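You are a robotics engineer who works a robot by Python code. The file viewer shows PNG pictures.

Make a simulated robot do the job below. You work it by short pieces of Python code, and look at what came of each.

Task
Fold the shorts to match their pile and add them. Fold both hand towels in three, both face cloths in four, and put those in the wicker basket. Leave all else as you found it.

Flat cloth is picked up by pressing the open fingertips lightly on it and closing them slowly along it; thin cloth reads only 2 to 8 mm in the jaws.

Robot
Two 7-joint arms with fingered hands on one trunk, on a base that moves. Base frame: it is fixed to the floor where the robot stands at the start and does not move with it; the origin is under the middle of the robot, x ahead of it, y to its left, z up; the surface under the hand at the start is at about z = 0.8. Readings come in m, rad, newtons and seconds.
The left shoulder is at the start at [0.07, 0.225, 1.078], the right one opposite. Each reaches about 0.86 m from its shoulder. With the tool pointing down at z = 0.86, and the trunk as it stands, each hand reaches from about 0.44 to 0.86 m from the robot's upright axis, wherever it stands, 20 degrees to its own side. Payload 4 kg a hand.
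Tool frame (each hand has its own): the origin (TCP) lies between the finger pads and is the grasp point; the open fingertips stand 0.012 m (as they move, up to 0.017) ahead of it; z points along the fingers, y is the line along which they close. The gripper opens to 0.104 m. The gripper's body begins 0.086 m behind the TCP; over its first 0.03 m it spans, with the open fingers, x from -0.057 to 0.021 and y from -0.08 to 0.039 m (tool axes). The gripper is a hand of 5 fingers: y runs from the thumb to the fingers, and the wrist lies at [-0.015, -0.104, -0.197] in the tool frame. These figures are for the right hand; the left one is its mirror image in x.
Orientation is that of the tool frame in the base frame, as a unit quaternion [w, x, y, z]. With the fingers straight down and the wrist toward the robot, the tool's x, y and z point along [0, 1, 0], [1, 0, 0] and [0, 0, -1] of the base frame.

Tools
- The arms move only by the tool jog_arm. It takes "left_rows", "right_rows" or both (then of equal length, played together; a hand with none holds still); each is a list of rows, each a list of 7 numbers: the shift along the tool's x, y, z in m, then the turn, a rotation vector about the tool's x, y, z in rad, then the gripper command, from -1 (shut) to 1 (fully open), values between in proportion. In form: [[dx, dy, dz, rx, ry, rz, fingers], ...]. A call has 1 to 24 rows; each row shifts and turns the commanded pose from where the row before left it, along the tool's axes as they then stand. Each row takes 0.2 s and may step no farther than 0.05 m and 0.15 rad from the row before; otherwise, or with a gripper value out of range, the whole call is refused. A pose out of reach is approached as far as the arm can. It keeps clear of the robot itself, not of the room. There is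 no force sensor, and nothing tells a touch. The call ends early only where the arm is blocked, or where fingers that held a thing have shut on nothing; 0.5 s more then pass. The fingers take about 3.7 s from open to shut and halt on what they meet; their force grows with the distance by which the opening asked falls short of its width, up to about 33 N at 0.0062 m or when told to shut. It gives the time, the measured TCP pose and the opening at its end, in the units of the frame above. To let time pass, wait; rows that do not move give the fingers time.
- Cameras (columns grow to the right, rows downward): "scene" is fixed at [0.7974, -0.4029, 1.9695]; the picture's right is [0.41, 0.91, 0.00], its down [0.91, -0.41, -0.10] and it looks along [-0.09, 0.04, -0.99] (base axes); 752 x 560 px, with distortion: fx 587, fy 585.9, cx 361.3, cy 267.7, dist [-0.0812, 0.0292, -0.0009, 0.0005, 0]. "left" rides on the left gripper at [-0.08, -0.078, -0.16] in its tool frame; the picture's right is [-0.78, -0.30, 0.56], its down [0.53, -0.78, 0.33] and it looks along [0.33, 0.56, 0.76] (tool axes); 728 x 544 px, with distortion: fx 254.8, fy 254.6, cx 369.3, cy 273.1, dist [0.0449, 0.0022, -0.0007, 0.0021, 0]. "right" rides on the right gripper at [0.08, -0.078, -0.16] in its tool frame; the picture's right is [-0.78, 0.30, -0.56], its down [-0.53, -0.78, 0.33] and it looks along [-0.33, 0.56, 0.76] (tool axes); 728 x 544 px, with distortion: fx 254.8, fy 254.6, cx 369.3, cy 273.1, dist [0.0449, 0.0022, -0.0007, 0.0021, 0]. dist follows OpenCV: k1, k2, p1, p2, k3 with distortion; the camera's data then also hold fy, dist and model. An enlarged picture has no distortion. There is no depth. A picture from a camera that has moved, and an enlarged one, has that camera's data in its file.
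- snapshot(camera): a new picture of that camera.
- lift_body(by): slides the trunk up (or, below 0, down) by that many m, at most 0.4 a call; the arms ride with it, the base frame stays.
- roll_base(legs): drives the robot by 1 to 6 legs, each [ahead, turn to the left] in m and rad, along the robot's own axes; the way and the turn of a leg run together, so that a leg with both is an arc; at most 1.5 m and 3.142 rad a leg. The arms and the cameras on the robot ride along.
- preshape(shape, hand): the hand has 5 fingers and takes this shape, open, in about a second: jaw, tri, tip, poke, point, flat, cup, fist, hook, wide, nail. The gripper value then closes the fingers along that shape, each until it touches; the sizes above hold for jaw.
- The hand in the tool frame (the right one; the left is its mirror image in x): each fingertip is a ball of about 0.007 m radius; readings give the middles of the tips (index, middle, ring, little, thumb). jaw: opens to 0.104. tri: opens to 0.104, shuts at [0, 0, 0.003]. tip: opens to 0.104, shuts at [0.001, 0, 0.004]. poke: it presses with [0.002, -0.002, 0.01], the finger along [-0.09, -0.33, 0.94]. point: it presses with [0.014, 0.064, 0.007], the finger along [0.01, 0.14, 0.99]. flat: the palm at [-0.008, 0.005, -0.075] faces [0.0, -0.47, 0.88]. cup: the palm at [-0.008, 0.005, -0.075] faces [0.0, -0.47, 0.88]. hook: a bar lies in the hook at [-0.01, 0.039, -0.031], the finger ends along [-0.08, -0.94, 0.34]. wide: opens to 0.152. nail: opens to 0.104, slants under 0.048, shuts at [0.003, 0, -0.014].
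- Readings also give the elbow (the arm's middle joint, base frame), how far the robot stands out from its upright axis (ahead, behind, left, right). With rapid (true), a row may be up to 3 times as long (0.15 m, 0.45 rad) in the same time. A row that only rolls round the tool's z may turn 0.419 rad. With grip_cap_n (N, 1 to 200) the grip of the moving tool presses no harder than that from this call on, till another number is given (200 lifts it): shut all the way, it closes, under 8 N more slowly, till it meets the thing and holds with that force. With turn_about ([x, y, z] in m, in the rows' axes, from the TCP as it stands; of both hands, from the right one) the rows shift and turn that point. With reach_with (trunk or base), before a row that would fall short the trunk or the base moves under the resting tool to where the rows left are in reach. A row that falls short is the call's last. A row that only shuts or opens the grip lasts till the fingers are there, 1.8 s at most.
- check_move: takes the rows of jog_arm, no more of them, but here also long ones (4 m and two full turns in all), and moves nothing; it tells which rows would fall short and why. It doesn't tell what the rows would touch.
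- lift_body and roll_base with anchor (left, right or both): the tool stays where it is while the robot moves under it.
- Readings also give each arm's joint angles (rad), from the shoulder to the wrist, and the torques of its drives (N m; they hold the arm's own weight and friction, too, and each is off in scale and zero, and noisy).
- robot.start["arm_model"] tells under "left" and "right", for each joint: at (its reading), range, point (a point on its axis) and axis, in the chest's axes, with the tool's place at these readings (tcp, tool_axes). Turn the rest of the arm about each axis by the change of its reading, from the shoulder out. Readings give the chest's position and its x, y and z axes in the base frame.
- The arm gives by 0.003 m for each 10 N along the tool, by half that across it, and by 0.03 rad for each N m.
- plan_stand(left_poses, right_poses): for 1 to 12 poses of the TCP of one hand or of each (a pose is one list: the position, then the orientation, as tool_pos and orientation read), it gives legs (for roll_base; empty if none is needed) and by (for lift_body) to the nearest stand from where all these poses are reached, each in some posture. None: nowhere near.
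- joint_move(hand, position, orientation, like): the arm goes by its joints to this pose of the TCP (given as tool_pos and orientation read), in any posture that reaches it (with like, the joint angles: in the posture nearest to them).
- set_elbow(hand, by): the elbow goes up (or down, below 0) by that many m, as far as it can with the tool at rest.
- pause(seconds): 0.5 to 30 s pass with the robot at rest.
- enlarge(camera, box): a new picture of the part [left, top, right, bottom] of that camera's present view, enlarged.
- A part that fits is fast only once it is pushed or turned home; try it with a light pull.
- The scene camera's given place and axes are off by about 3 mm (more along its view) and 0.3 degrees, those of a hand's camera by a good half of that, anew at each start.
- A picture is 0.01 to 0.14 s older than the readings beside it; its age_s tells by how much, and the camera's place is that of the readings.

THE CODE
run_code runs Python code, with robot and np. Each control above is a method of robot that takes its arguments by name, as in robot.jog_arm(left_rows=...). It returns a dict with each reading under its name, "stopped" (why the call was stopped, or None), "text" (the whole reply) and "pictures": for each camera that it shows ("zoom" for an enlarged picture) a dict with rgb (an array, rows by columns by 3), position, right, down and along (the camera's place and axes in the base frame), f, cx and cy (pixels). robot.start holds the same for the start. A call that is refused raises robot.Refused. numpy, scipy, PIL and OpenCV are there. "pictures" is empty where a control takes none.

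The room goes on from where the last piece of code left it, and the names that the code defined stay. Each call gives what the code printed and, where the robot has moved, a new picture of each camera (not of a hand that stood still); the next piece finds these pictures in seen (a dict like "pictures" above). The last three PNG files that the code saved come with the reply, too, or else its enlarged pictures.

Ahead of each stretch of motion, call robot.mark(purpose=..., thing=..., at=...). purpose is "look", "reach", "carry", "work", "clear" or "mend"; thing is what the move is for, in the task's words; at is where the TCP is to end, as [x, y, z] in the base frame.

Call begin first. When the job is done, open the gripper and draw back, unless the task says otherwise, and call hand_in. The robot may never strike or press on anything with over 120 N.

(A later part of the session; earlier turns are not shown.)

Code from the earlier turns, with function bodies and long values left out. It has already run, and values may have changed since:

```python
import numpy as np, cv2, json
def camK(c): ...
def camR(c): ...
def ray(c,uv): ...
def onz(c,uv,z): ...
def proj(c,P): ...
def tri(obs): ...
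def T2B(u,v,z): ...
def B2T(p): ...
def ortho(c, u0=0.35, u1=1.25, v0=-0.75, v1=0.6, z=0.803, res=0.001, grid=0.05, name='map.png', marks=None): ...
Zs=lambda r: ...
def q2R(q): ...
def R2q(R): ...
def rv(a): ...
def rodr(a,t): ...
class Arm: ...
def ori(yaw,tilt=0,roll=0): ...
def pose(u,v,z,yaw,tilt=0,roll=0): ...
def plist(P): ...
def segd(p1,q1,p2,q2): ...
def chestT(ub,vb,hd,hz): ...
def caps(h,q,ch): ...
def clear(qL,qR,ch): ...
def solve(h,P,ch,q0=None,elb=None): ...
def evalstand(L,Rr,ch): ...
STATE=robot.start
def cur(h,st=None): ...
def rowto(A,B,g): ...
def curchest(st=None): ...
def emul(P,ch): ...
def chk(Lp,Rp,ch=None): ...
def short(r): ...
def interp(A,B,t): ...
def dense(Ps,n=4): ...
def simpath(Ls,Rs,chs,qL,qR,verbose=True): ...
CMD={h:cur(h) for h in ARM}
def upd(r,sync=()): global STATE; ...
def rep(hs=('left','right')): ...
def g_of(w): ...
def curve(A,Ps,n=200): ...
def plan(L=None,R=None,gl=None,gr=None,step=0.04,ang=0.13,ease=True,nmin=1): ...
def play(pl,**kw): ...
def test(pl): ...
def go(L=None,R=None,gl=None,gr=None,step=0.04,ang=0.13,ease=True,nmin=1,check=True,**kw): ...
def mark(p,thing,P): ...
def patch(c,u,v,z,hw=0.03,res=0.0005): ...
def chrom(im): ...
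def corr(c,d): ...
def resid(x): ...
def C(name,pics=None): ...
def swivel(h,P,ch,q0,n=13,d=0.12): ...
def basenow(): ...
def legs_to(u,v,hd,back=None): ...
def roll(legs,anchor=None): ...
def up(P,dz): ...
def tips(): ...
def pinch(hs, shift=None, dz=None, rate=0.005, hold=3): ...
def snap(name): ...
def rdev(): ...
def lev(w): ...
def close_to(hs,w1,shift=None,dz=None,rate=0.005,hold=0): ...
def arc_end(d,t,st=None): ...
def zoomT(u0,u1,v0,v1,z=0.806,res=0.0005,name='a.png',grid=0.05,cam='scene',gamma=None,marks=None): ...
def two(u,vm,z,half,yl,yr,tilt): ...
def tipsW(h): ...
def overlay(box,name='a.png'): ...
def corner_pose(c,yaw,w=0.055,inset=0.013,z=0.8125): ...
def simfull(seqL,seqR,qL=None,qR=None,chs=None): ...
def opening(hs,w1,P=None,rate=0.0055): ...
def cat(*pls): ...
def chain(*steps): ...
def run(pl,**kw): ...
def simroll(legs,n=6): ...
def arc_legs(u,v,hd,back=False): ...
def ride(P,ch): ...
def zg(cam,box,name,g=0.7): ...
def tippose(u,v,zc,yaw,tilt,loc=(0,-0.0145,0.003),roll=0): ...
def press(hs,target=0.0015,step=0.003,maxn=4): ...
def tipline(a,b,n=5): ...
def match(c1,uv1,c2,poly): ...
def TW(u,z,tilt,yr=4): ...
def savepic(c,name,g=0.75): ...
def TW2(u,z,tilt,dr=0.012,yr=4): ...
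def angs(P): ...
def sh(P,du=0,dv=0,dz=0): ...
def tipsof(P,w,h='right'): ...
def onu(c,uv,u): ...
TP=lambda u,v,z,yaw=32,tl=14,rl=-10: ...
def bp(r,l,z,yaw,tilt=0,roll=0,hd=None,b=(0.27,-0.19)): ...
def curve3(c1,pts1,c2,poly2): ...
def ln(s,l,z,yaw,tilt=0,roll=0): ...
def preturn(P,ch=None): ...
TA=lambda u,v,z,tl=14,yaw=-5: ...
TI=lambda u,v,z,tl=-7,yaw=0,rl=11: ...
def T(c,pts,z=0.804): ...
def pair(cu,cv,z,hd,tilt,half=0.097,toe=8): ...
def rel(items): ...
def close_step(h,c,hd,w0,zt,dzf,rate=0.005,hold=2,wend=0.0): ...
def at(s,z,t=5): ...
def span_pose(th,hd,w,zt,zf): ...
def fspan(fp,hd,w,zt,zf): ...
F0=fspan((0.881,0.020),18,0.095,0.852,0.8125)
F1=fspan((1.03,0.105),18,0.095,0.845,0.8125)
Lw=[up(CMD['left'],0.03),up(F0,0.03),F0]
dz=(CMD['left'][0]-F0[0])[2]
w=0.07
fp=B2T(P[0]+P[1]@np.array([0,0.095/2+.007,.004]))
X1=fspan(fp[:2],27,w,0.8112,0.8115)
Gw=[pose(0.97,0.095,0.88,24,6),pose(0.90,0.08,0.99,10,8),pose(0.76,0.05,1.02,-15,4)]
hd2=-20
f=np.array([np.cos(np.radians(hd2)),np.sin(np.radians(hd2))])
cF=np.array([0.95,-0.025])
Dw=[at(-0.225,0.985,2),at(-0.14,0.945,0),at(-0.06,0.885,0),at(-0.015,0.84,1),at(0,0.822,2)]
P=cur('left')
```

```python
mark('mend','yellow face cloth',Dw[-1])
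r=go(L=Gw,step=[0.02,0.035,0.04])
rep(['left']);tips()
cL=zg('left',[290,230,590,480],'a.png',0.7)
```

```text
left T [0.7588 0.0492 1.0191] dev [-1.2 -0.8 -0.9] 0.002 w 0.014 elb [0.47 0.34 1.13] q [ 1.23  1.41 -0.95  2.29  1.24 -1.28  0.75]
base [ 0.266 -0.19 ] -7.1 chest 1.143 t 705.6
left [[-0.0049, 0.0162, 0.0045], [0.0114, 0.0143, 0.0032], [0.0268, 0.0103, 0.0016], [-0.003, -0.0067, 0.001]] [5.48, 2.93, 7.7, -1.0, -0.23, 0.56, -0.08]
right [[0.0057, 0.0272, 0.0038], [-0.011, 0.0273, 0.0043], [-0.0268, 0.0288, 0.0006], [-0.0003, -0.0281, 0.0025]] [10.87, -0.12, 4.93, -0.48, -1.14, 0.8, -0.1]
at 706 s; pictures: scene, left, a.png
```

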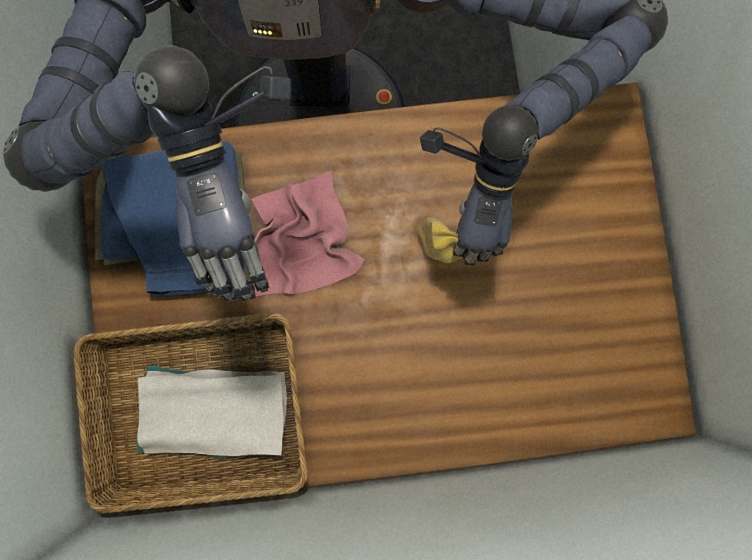

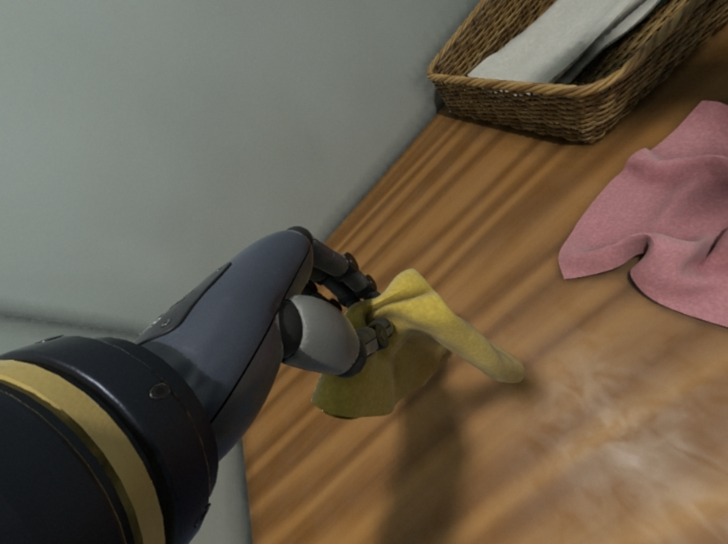

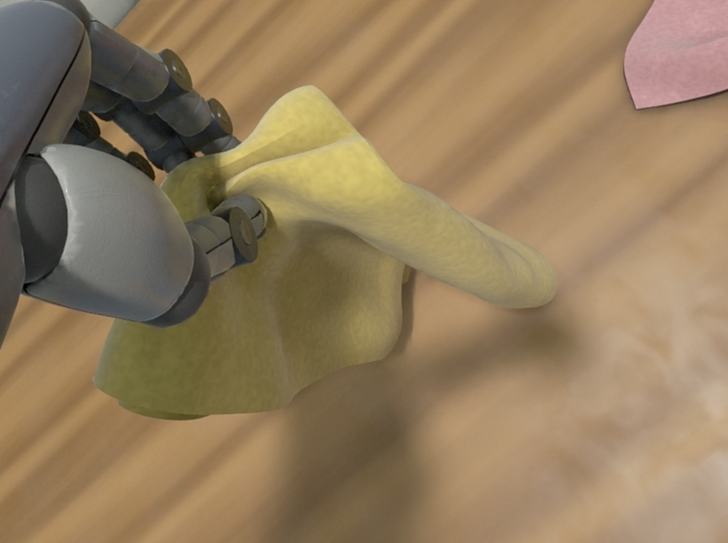

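```python
r=go(L=[pose(0.745,0.055,1.06,-18,3)],step=0.03)
rep(['left'])
cL=zg('left',[290,230,590,480],'a.png',0.7)
```

```text
left T [0.7436 0.0552 1.0591] dev [-1.4  0.2 -0.9] 0.002 w 0.0136 elb [0.47 0.34 1.14] q [ 1.31  1.42 -0.87  2.27  1.4  -1.37  0.65]
base [ 0.266 -0.19 ] -7.1 chest 1.143 t 709.4
at 710 s; pictures: scene, left, a.png
```

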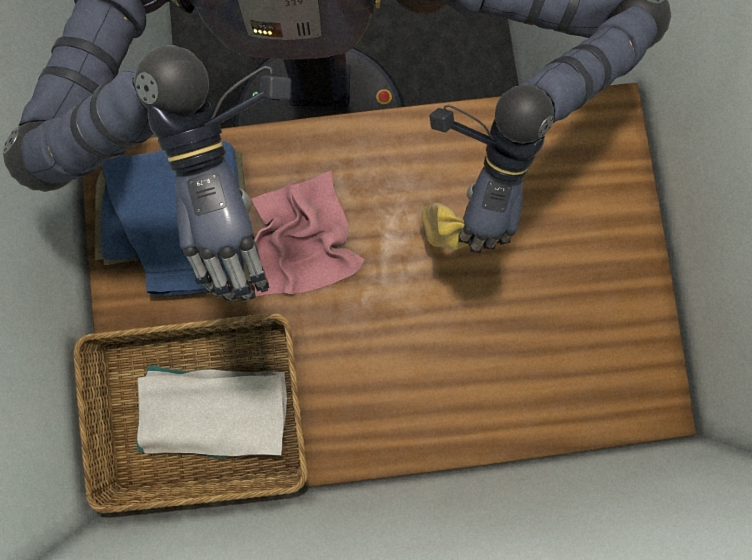

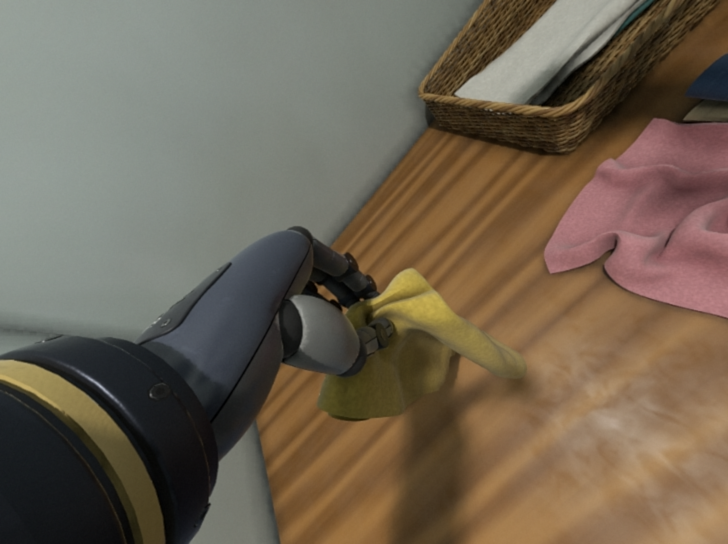

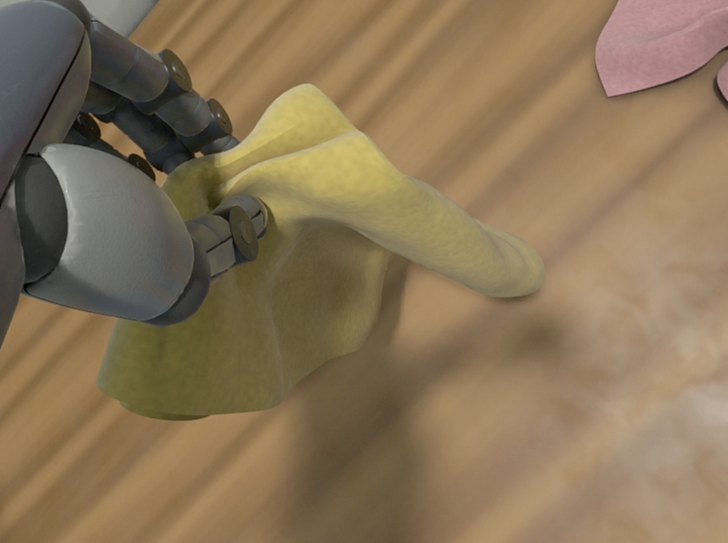

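```python
rep()
c=snap('scene'); ortho(c,name='map.png'); savepic(snap('left'),'l.png'); savepic(snap('right'),'r.png')
```

```text
left T [0.7436 0.0552 1.0591] dev [-1.4  0.2 -0.9] 0.002 w 0.0136 elb [0.47 0.34 1.14] q [ 1.31  1.42 -0.87  2.27  1.4  -1.37  0.65]
right T [ 0.8009 -0.2499  1.2804] dev [0.9 0.1 0.4] 0.004 w 0.0384 elb [ 0.61 -0.54  1.2 ] q [ 1.73  0.29 -0.87  1.83  0.81 -1.72  0.92]
base [ 0.266 -0.19 ] -7.1 chest 1.143 t 709.4
at 711 s; pictures: map.png, l.png, r.png
```

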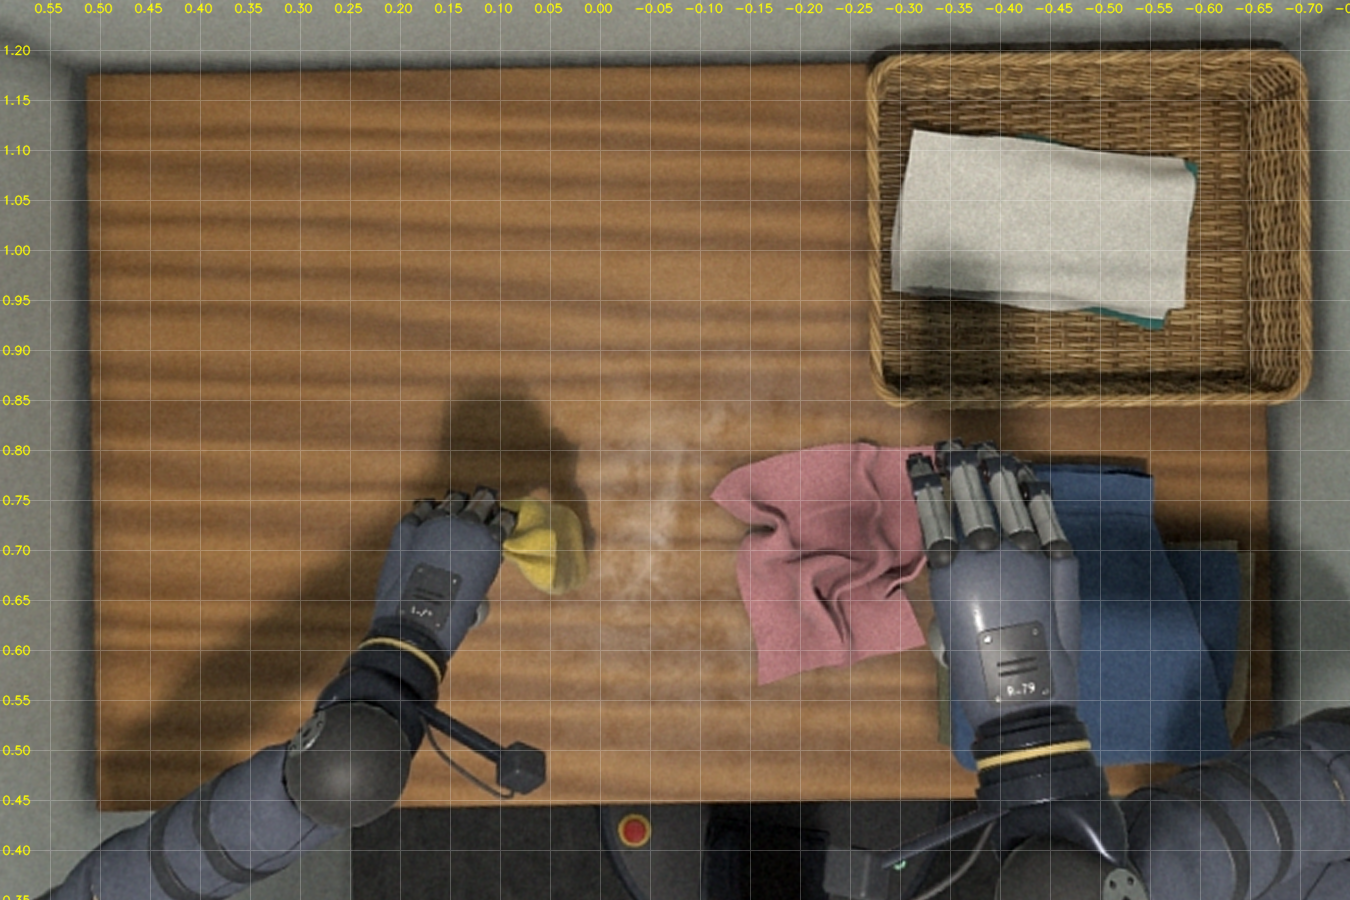

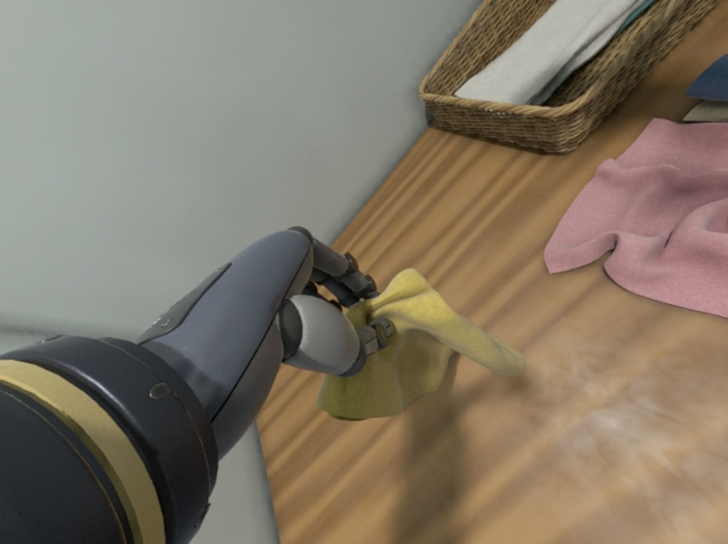

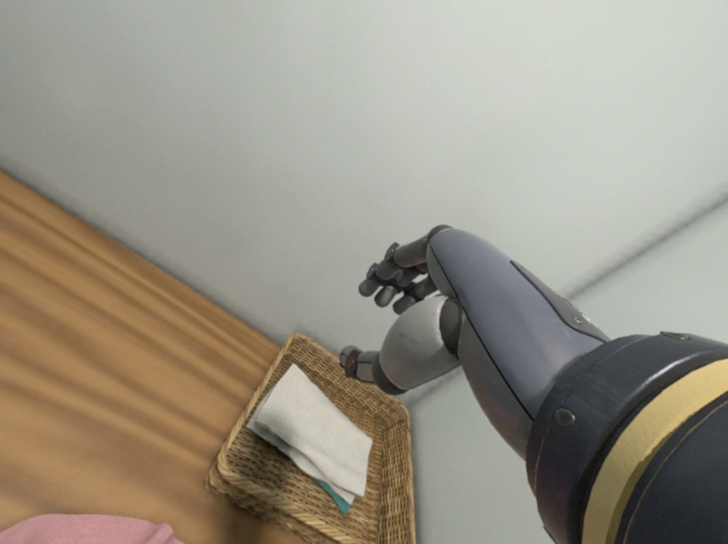

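```python
zl=zg('left',[290,230,560,440],'a.png')
zs=zoomT(0.6,0.85,-0.08,0.22,z=0.95,res=0.0004,name='b.png',gamma=0.7)
print(hd2,cF,f,[B2T(p[0]).round(3) for p in Dw])
```

```text
-20 [ 0.95  -0.025] [ 0.93969262 -0.34202014] [array([0.739, 0.052, 0.985]), array([0.818, 0.023, 0.945]), array([ 0.894, -0.004,  0.885]), array([ 0.936, -0.02 ,  0.84 ]), array([ 0.95 , -0.025,  0.822])]
at 711 s; pictures: a.png, b.png
```

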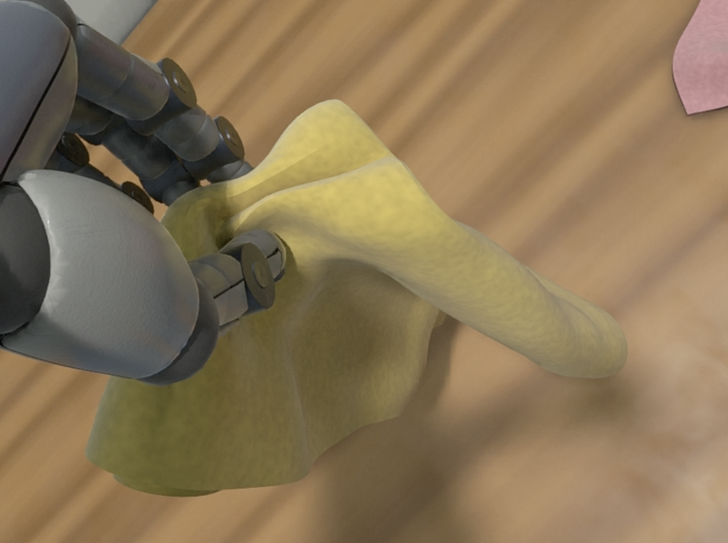

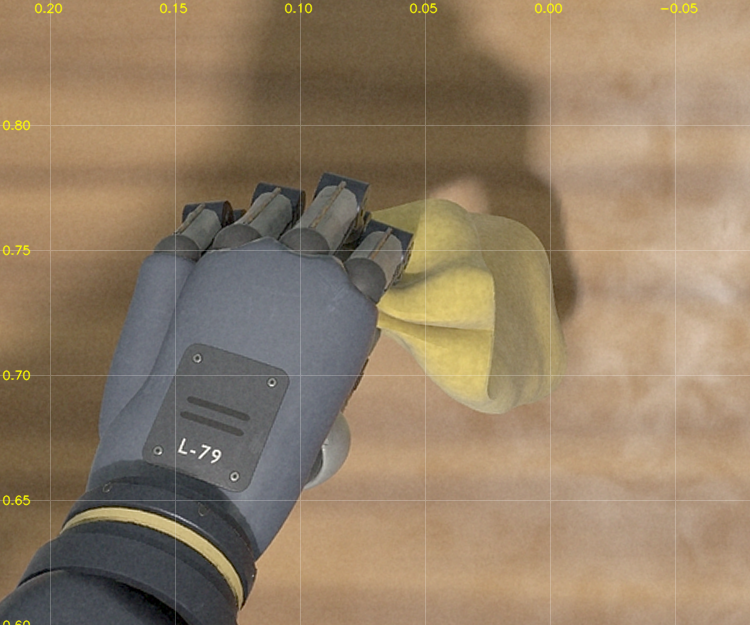

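```python
Dw=[at(-0.20,1.02,2),at(-0.125,0.975,0),at(-0.045,0.925,0),at(0.0,0.885,0)]
simfull(Dw+[at(0,0.85,2),at(-0.01,0.822,2)],[CMD['right']]*6)
```

```text
0 err 0.0 arm/wall/body [0.21 0.1  0.25] eL [0.47 0.34 1.14] eR [ 0.61 -0.54  1.2 ] [ 1.3  1.4 -0.9  2.3  1.4 -1.4  0.7] [ 1.7  0.3 -0.9  1.8  0.8 -1.7  0.9]
1 err 0.0 arm/wall/body [0.21 0.1  0.25] eL [0.48 0.33 1.13] eR [ 0.61 -0.54  1.2 ] [ 1.2  1.4 -0.9  2.2  1.3 -1.3  0.6] [ 1.7  0.3 -0.9  1.8  0.8 -1.7  0.9]
2 err 0.0 arm/wall/body [0.24 0.1  0.25] eL [0.54 0.3  1.1 ] eR [ 0.61 -0.54  1.2 ] [ 1.2  1.1 -1.   2.   1.2 -1.3  0.6] [ 1.7  0.3 -0.9  1.8  0.8 -1.7  0.9]
3 err 0.0 arm/wall/body [0.24 0.1  0.25] eL [0.59 0.25 1.07] eR [ 0.61 -0.54  1.2 ] [ 1.2  0.9 -1.1  1.7  1.1 -1.2  0.5] [ 1.7  0.3 -0.9  1.8  0.8 -1.7  0.9]
4 err 0.0 arm/wall/body [0.25 0.1  0.25] eL [0.62 0.22 1.05] eR [ 0.61 -0.54  1.2 ] [ 1.2  0.8 -1.1  1.5  1.  -1.1  0.4] [ 1.7  0.3 -0.9  1.8  0.8 -1.7  0.9]
5 err 0.0 arm/wall/body [0.28 0.1  0.25] eL [0.61 0.22 1.04] eR [ 0.61 -0.54  1.2 ] [ 1.1  0.8 -1.1  1.5  0.9 -1.   0.5] [ 1.7  0.3 -0.9  1.8  0.8 -1.7  0.9]
6 err 0.0 arm/wall/body [0.31 0.1  0.25] eL [0.6  0.23 1.03] eR [ 0.61 -0.54  1.2 ] [ 1.   0.8 -1.1  1.5  0.9 -0.9  0.5] [ 1.7  0.3 -0.9  1.8  0.8 -1.7  0.9]
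at 711 s; pictures: none, as the robot has not moved
```

```python
mark('mend','yellow face cloth',Dw[-1])
r=go(L=Dw,step=0.028)
rep(('left',))
zl=zg('left',[200,200,620,520],'a.png')
zs=zoomT(0.65,1.1,-0.25,0.25,z=0.81,res=0.0006,name='b.png',gamma=0.7)
```

```text
left T [ 0.9492 -0.0244  0.8837] dev [-0.8  0.6 -1.3] 0.005 w 0.0131 elb [0.61 0.22 1.05] q [ 1.15  0.8  -1.12  1.5   1.01 -1.09  0.44]
base [ 0.266 -0.19 ] -7.1 chest 1.142 t 714.4
at 715 s; pictures: scene, left, a.png, b.png
```

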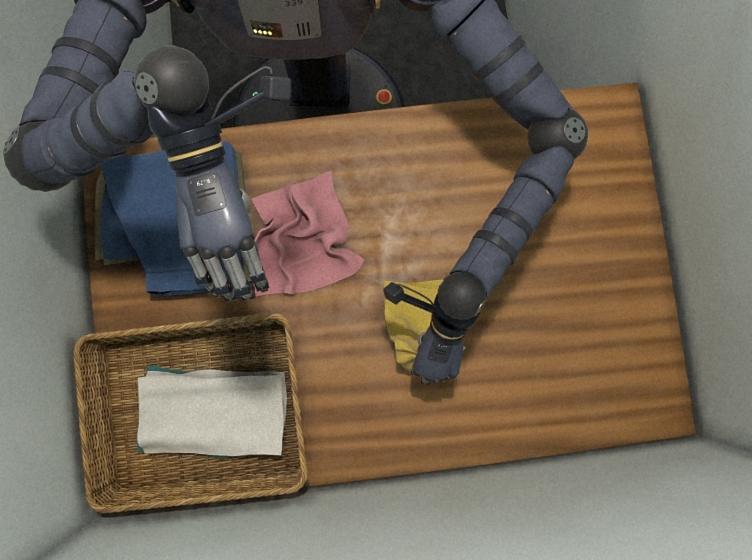

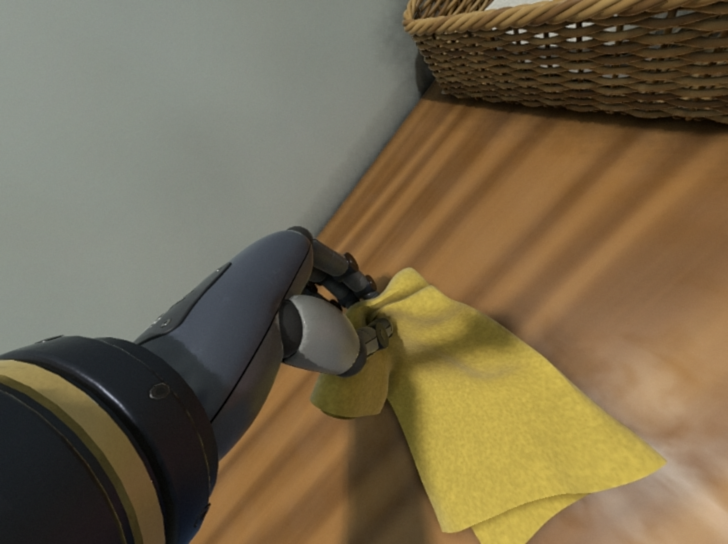

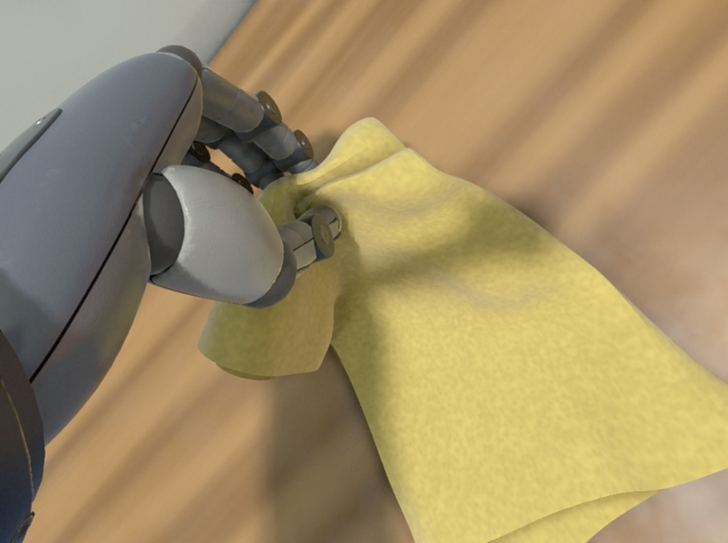

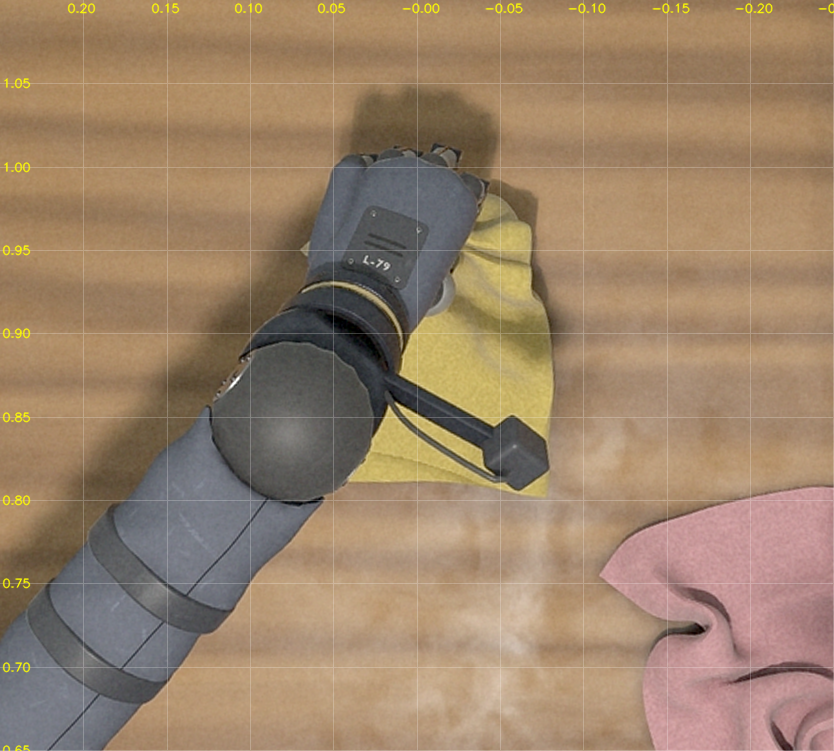

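```python
mark('mend','yellow face cloth',at(-0.003,0.835,1))
r=go(L=[at(0.0,0.86,0),at(-0.003,0.835,1)],step=0.015)
rep(('left',))
zl=zg('left',[200,200,620,520],'a.png')
zs=zoomT(0.65,1.1,-0.25,0.25,z=0.81,res=0.0006,name='b.png',gamma=0.7)
```

```text
left T [ 0.9465 -0.0233  0.8343] dev [-0.6  0.6 -0.7] 0.004 w 0.0131 elb [0.61 0.22 1.03] q [ 1.08  0.8  -1.17  1.48  0.95 -0.97  0.48]
base [ 0.266 -0.19 ] -7.1 chest 1.142 t 716.0
at 716 s; pictures: scene, left, a.png, b.png
```

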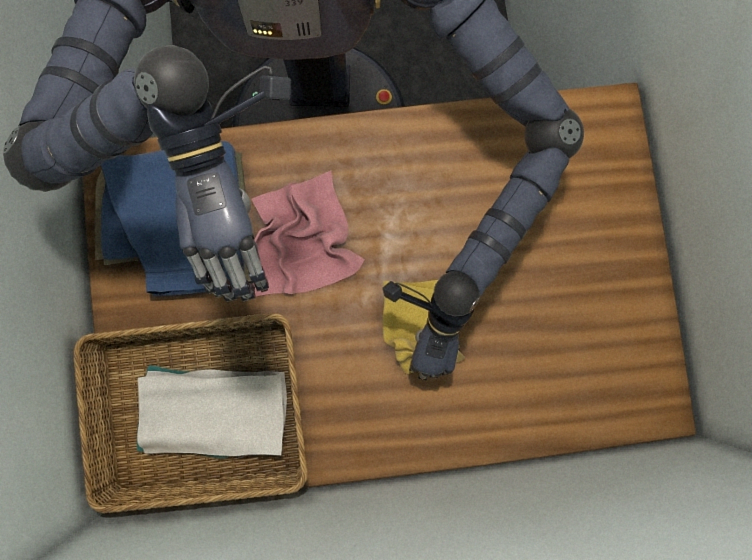

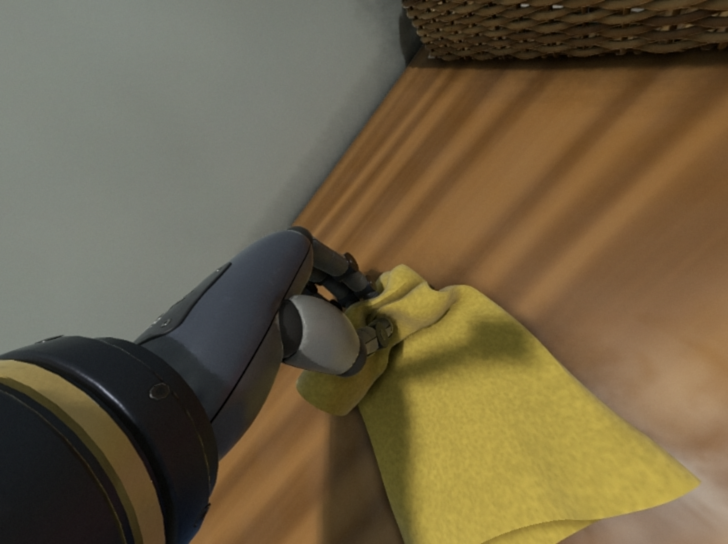

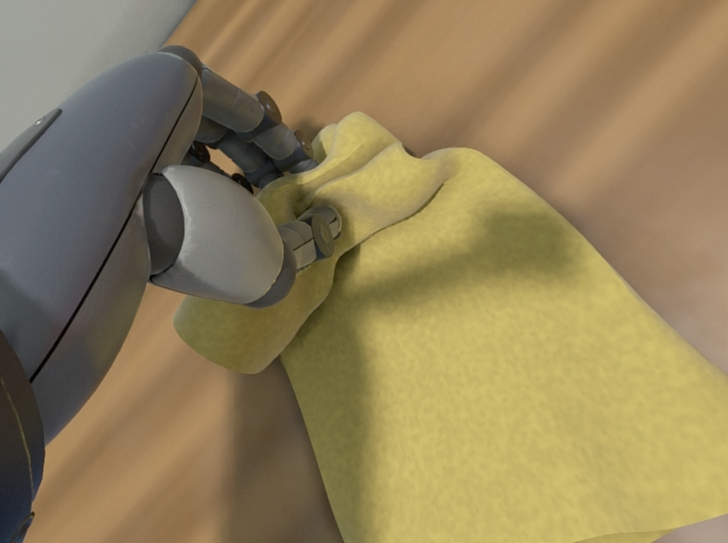

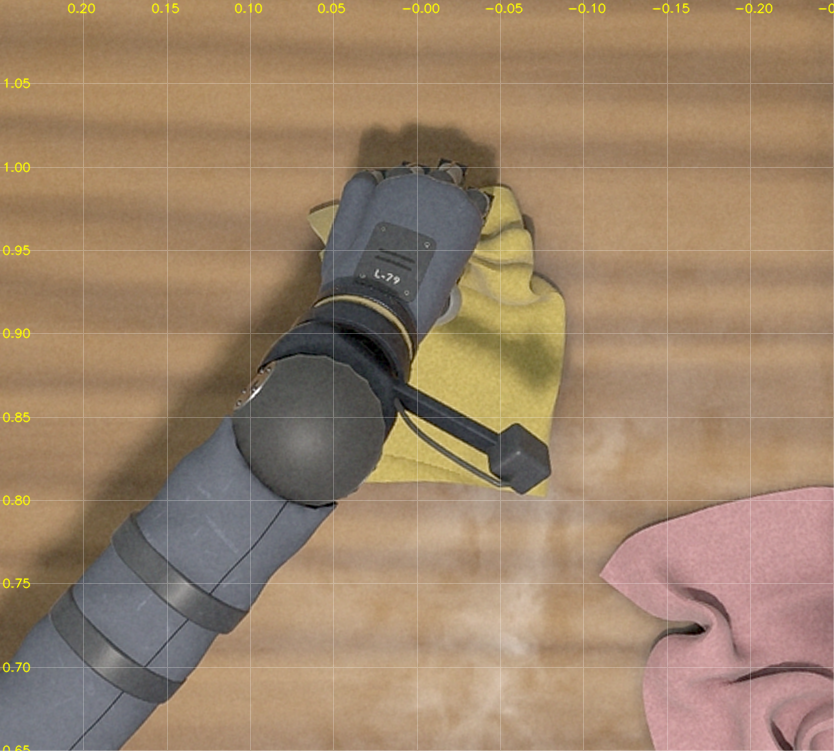

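```python
mark('mend','yellow face cloth',at(0.03,0.824,-2))
r=go(L=[at(0.008,0.826,0)],step=0.015)
r=play(opening(['left'],0.07,{'left':at(0.035,0.823,-3)}))
print(r.get('stopped'))
rep(('left',)); tips()
zl=zg('left',[200,200,620,520],'a.png')
zs=zoomT(0.65,1.1,-0.25,0.25,z=0.81,res=0.0006,name='b.png',gamma=0.7)
```

```text
None
left T [ 0.982  -0.0367  0.8221] dev [-0.9  0.2 -0.9] 0.004 w 0.0674 elb [0.64 0.18 1.03] q [ 1.14  0.64 -1.18  1.22  1.02 -1.    0.34]
base [ 0.266 -0.19 ] -7.1 chest 1.142 t 719.5
left [[-0.0058, 0.0412, 0.0036], [0.0114, 0.042, 0.0043], [0.027, 0.0435, 0.0009], [0.0001, -0.043, 0.0033]] [13.81, 1.78, 7.56, 3.44, -0.11, 0.55, -0.01]
right [[0.0057, 0.0272, 0.0038], [-0.011, 0.0273, 0.0043], [-0.0268, 0.0288, 0.0006], [-0.0003, -0.0281, 0.0025]] [10.56, 0.37, 4.7, -0.38, -1.1, 0.81, -0.09]
at 719 s; pictures: scene, left, a.png, b.png
```

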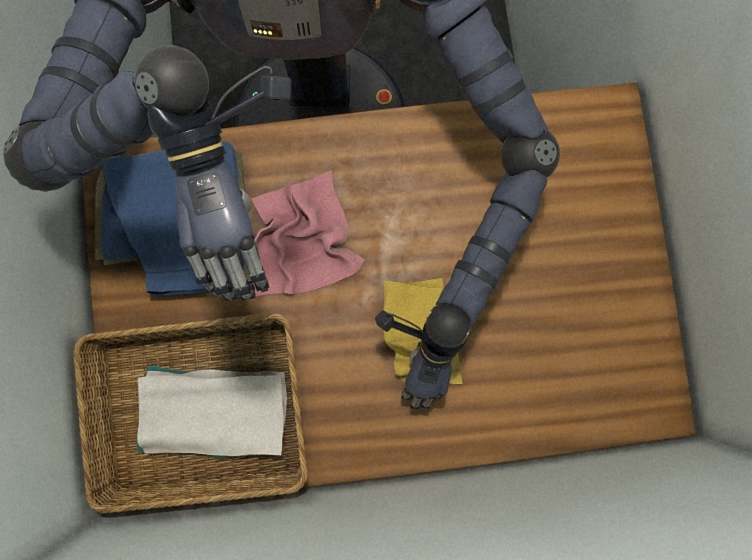

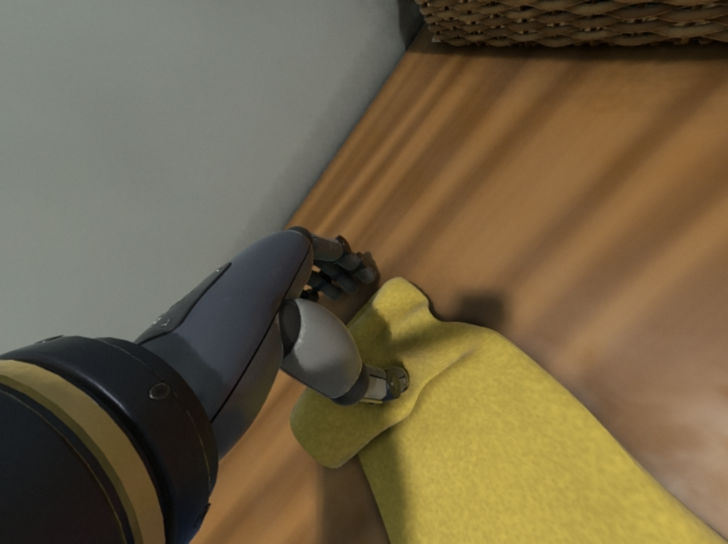

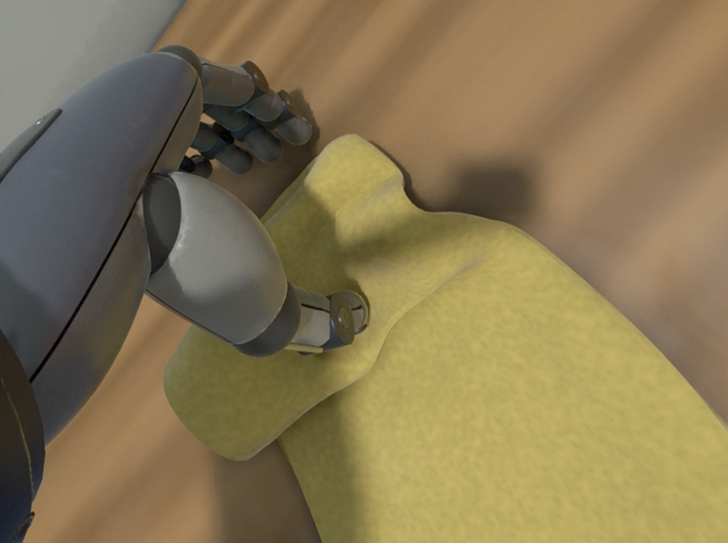

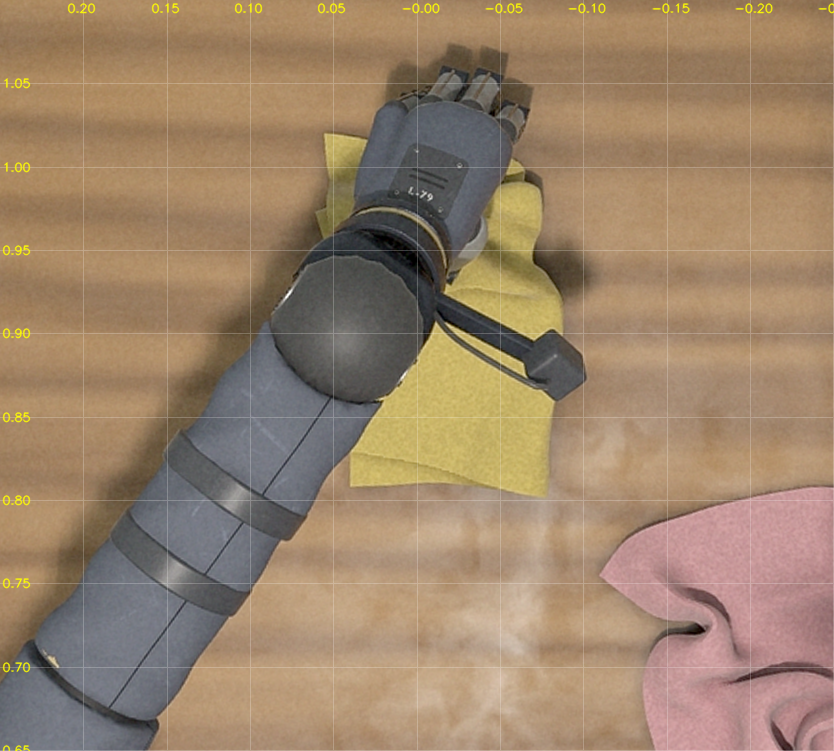

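```python
P1=fspan((0.995,-0.012),-12,0.07,0.875,0.855)
mark('mend','yellow face cloth',P1)
r=go(L=[up(CMD['left'],0.03),P1],step=0.02)
rep(('left',))
zl=zg('left',[200,200,620,520],'a.png')
zs=zoomT(0.75,1.1,-0.2,0.2,z=0.81,res=0.0005,name='b.png',gamma=0.7)
```

```text
left T [ 0.9548 -0.0031  0.867 ] dev [-1.   0.5 -1.3] 0.006 w 0.0676 elb [0.64 0.19 1.06] q [ 1.25  0.7  -1.19  1.26  1.1  -1.27  0.44]
base [ 0.266 -0.19 ] -7.1 chest 1.141 t 721.0
at 721 s; pictures: scene, left, a.png, b.png
```

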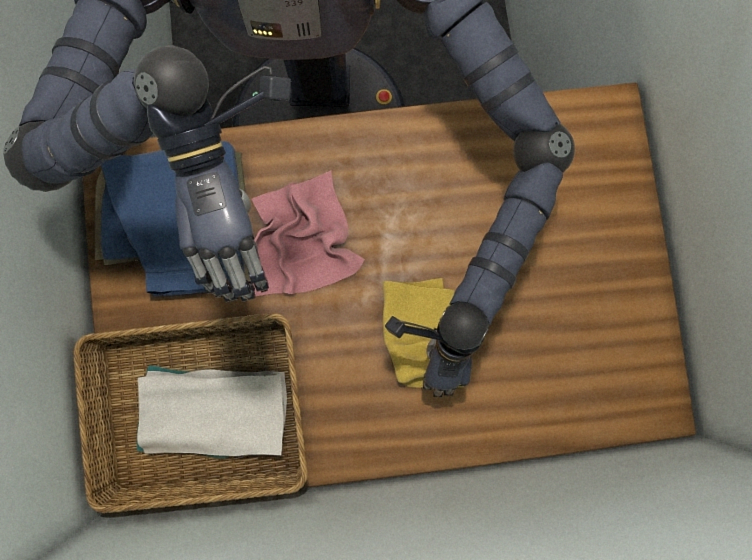

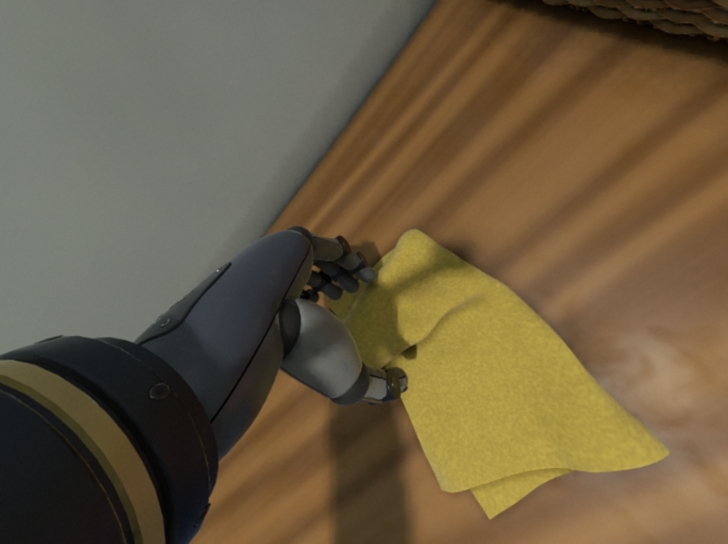

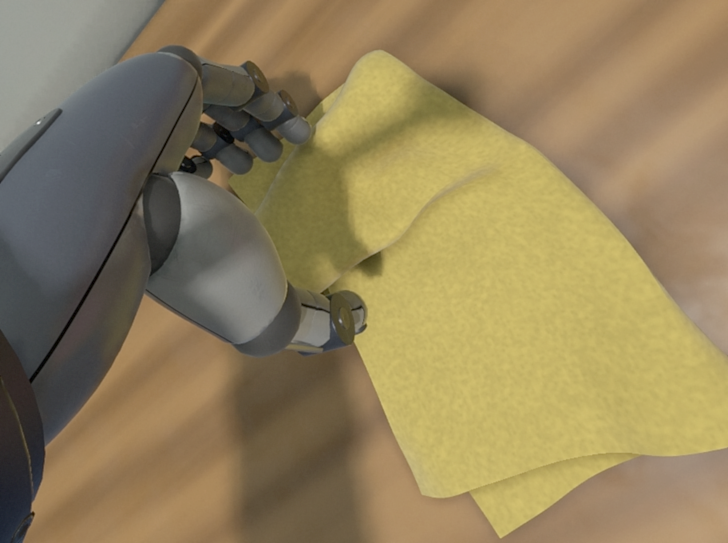

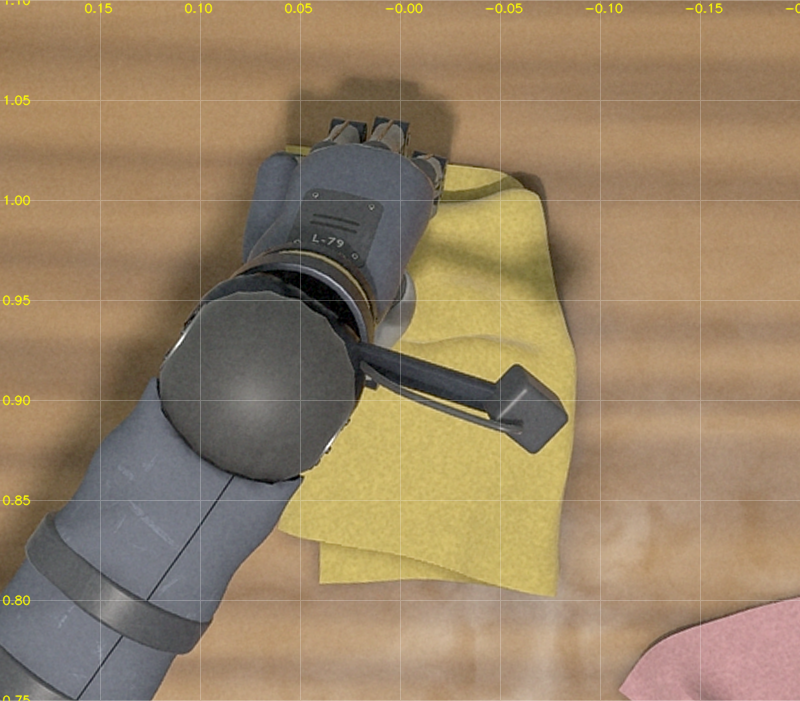

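```python
zl=zg('left',[315,215,455,330],'a.png',0.55)
zs=zoomT(0.94,1.06,-0.1,0.09,z=0.81,res=0.0002,name='b.png',gamma=0.6,grid=0.02)
zr=zg('right',[0,180,260,480],'c.png',0.7)
```

```text
at 721 s; pictures: a.png, b.png, c.png
```

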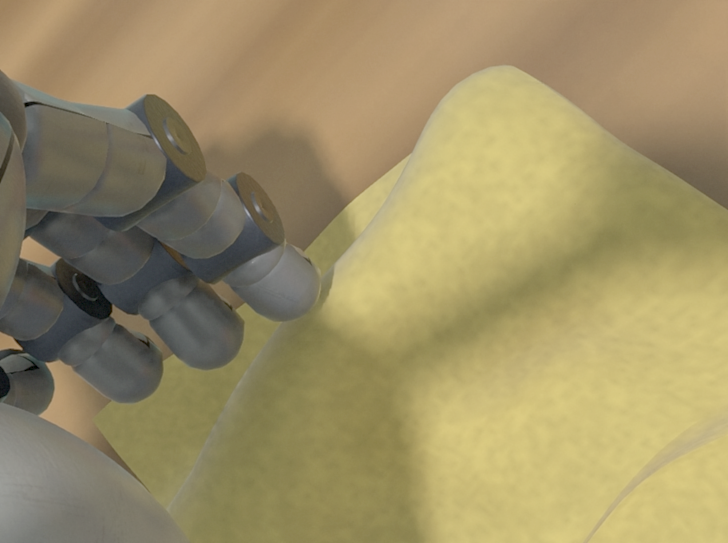

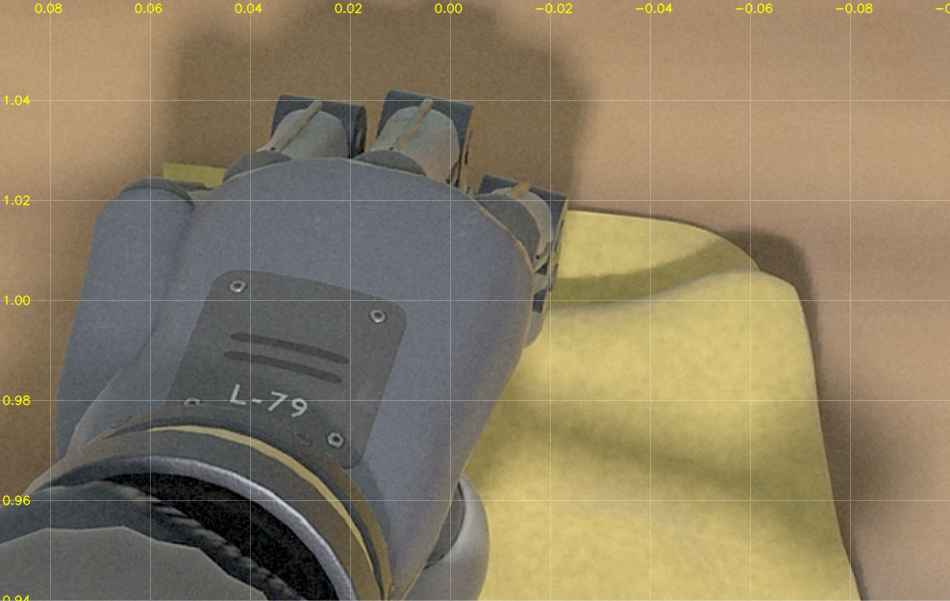

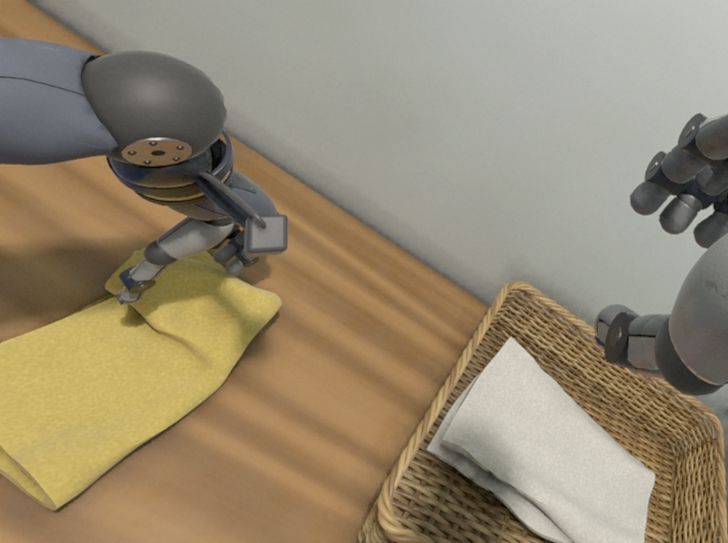

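```python
w=0.07
A0=fspan((1.009,0.008),-6,w,0.850,0.835)
A1=fspan((1.009,0.008),-6,w,0.832,0.8135)
A2=fspan((1.066,0.004),-6,w,0.832,0.8135)
print(tipsof(A1,w,'left'))
print(test(plan(L=[A0,A1,A2])))
simfull([A0,A1,A2],[CMD['right']]*3)
```

```text
{'thumb': [0.926, 0.017, 0.832], 'index': [1.008, 0.002, 0.814], 'mid': [1.01, 0.019, 0.814], 'ring': [1.014, 0.036, 0.817], 'cam': [0.917, -0.063, 0.999], 'wrist': [0.91, 0.034, 1.04]}
[]
0 err 0.0 arm/wall/body [0.28 0.1  0.25] eL [0.64 0.19 1.06] eR [ 0.61 -0.54  1.2 ] [ 1.2  0.7 -1.2  1.3  1.1 -1.3  0.4] [ 1.7  0.3 -0.9  1.8  0.8 -1.7  0.9]
1 err 0.0 arm/wall/body [0.29 0.1  0.25] eL [0.63 0.19 1.05] eR [ 0.61 -0.54  1.2 ] [ 1.2  0.7 -1.2  1.2  1.  -1.2  0.5] [ 1.7  0.3 -0.9  1.8  0.8 -1.7  0.9]
2 err 0.0 arm/wall/body [0.31 0.1  0.25] eL [0.64 0.18 1.05] eR [ 0.61 -0.54  1.2 ] [ 1.2  0.7 -1.2  1.2  1.  -1.2  0.5] [ 1.7  0.3 -0.9  1.8  0.8 -1.7  0.9]
3 err 0.0 arm/wall/body [0.33 0.1  0.25] eL [0.67 0.12 1.06] eR [ 0.61 -0.54  1.2 ] [ 1.3  0.5 -1.2  0.7  1.1 -1.1  0.3] [ 1.7  0.3 -0.9  1.8  0.8 -1.7  0.9]
at 721 s; pictures: scene
```

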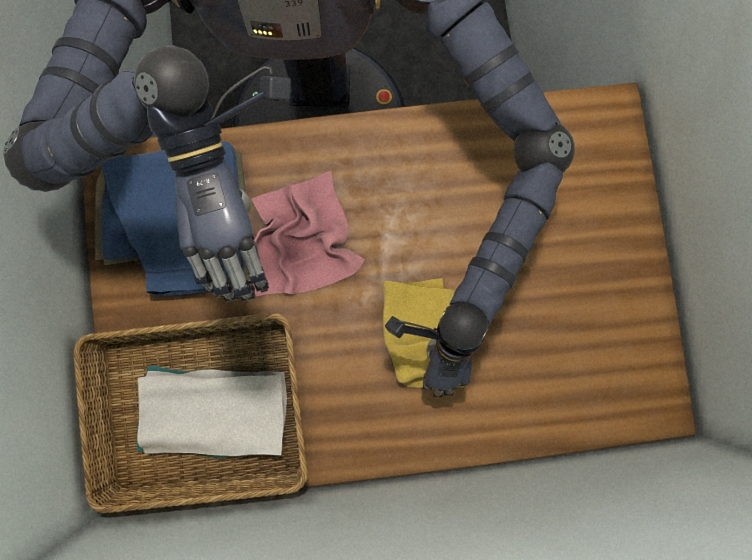

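```python
mark('mend','yellow face cloth',A2)
r=go(L=[A0,A1],step=0.015)
print(press(['left'],0.0012)); 
def tipz(h):
    P=cur(h); return [B2T(P[0]+P[1]@np.array(t)).round(4).tolist() for t in np.array(STATE[h+'_fingertips'])[[0,1,2,4]]]
print(tipz('left'))
r=go(L=[sh(CMD['left'],0.057,-0.004)],step=0.012)
print(tipz('left'));rep(('left',))
zl=zg('left',[200,200,620,520],'a.png')
zs=zoomT(0.75,1.15,-0.2,0.2,z=0.81,res=0.0005,name='b.png',gamma=0.7)
zr=zg('right',[0,180,260,480],'c.png',0.7)
```

```text
{'left': np.float64(0.0022)}
[[1.0079, 0.0024, 0.8105], [1.0095, 0.0192, 0.8105], [1.014, 0.0348, 0.8127], [0.9265, 0.0166, 0.8277]]
[[1.0637, -0.0017, 0.8101], [1.066, 0.0149, 0.8105], [1.0697, 0.0307, 0.813], [0.9822, 0.0125, 0.828]]
left T [1.0247 0.0081 0.8226] dev [-1.2 -0.1  2.5] 0.006 w 0.0683 elb [0.67 0.12 1.06] q [ 1.25  0.46 -1.16  0.74  1.07 -1.11  0.28]
base [ 0.266 -0.19 ] -7.1 chest 1.141 t 724.9
at 725 s; pictures: scene, left, a.png, b.png, c.png
```

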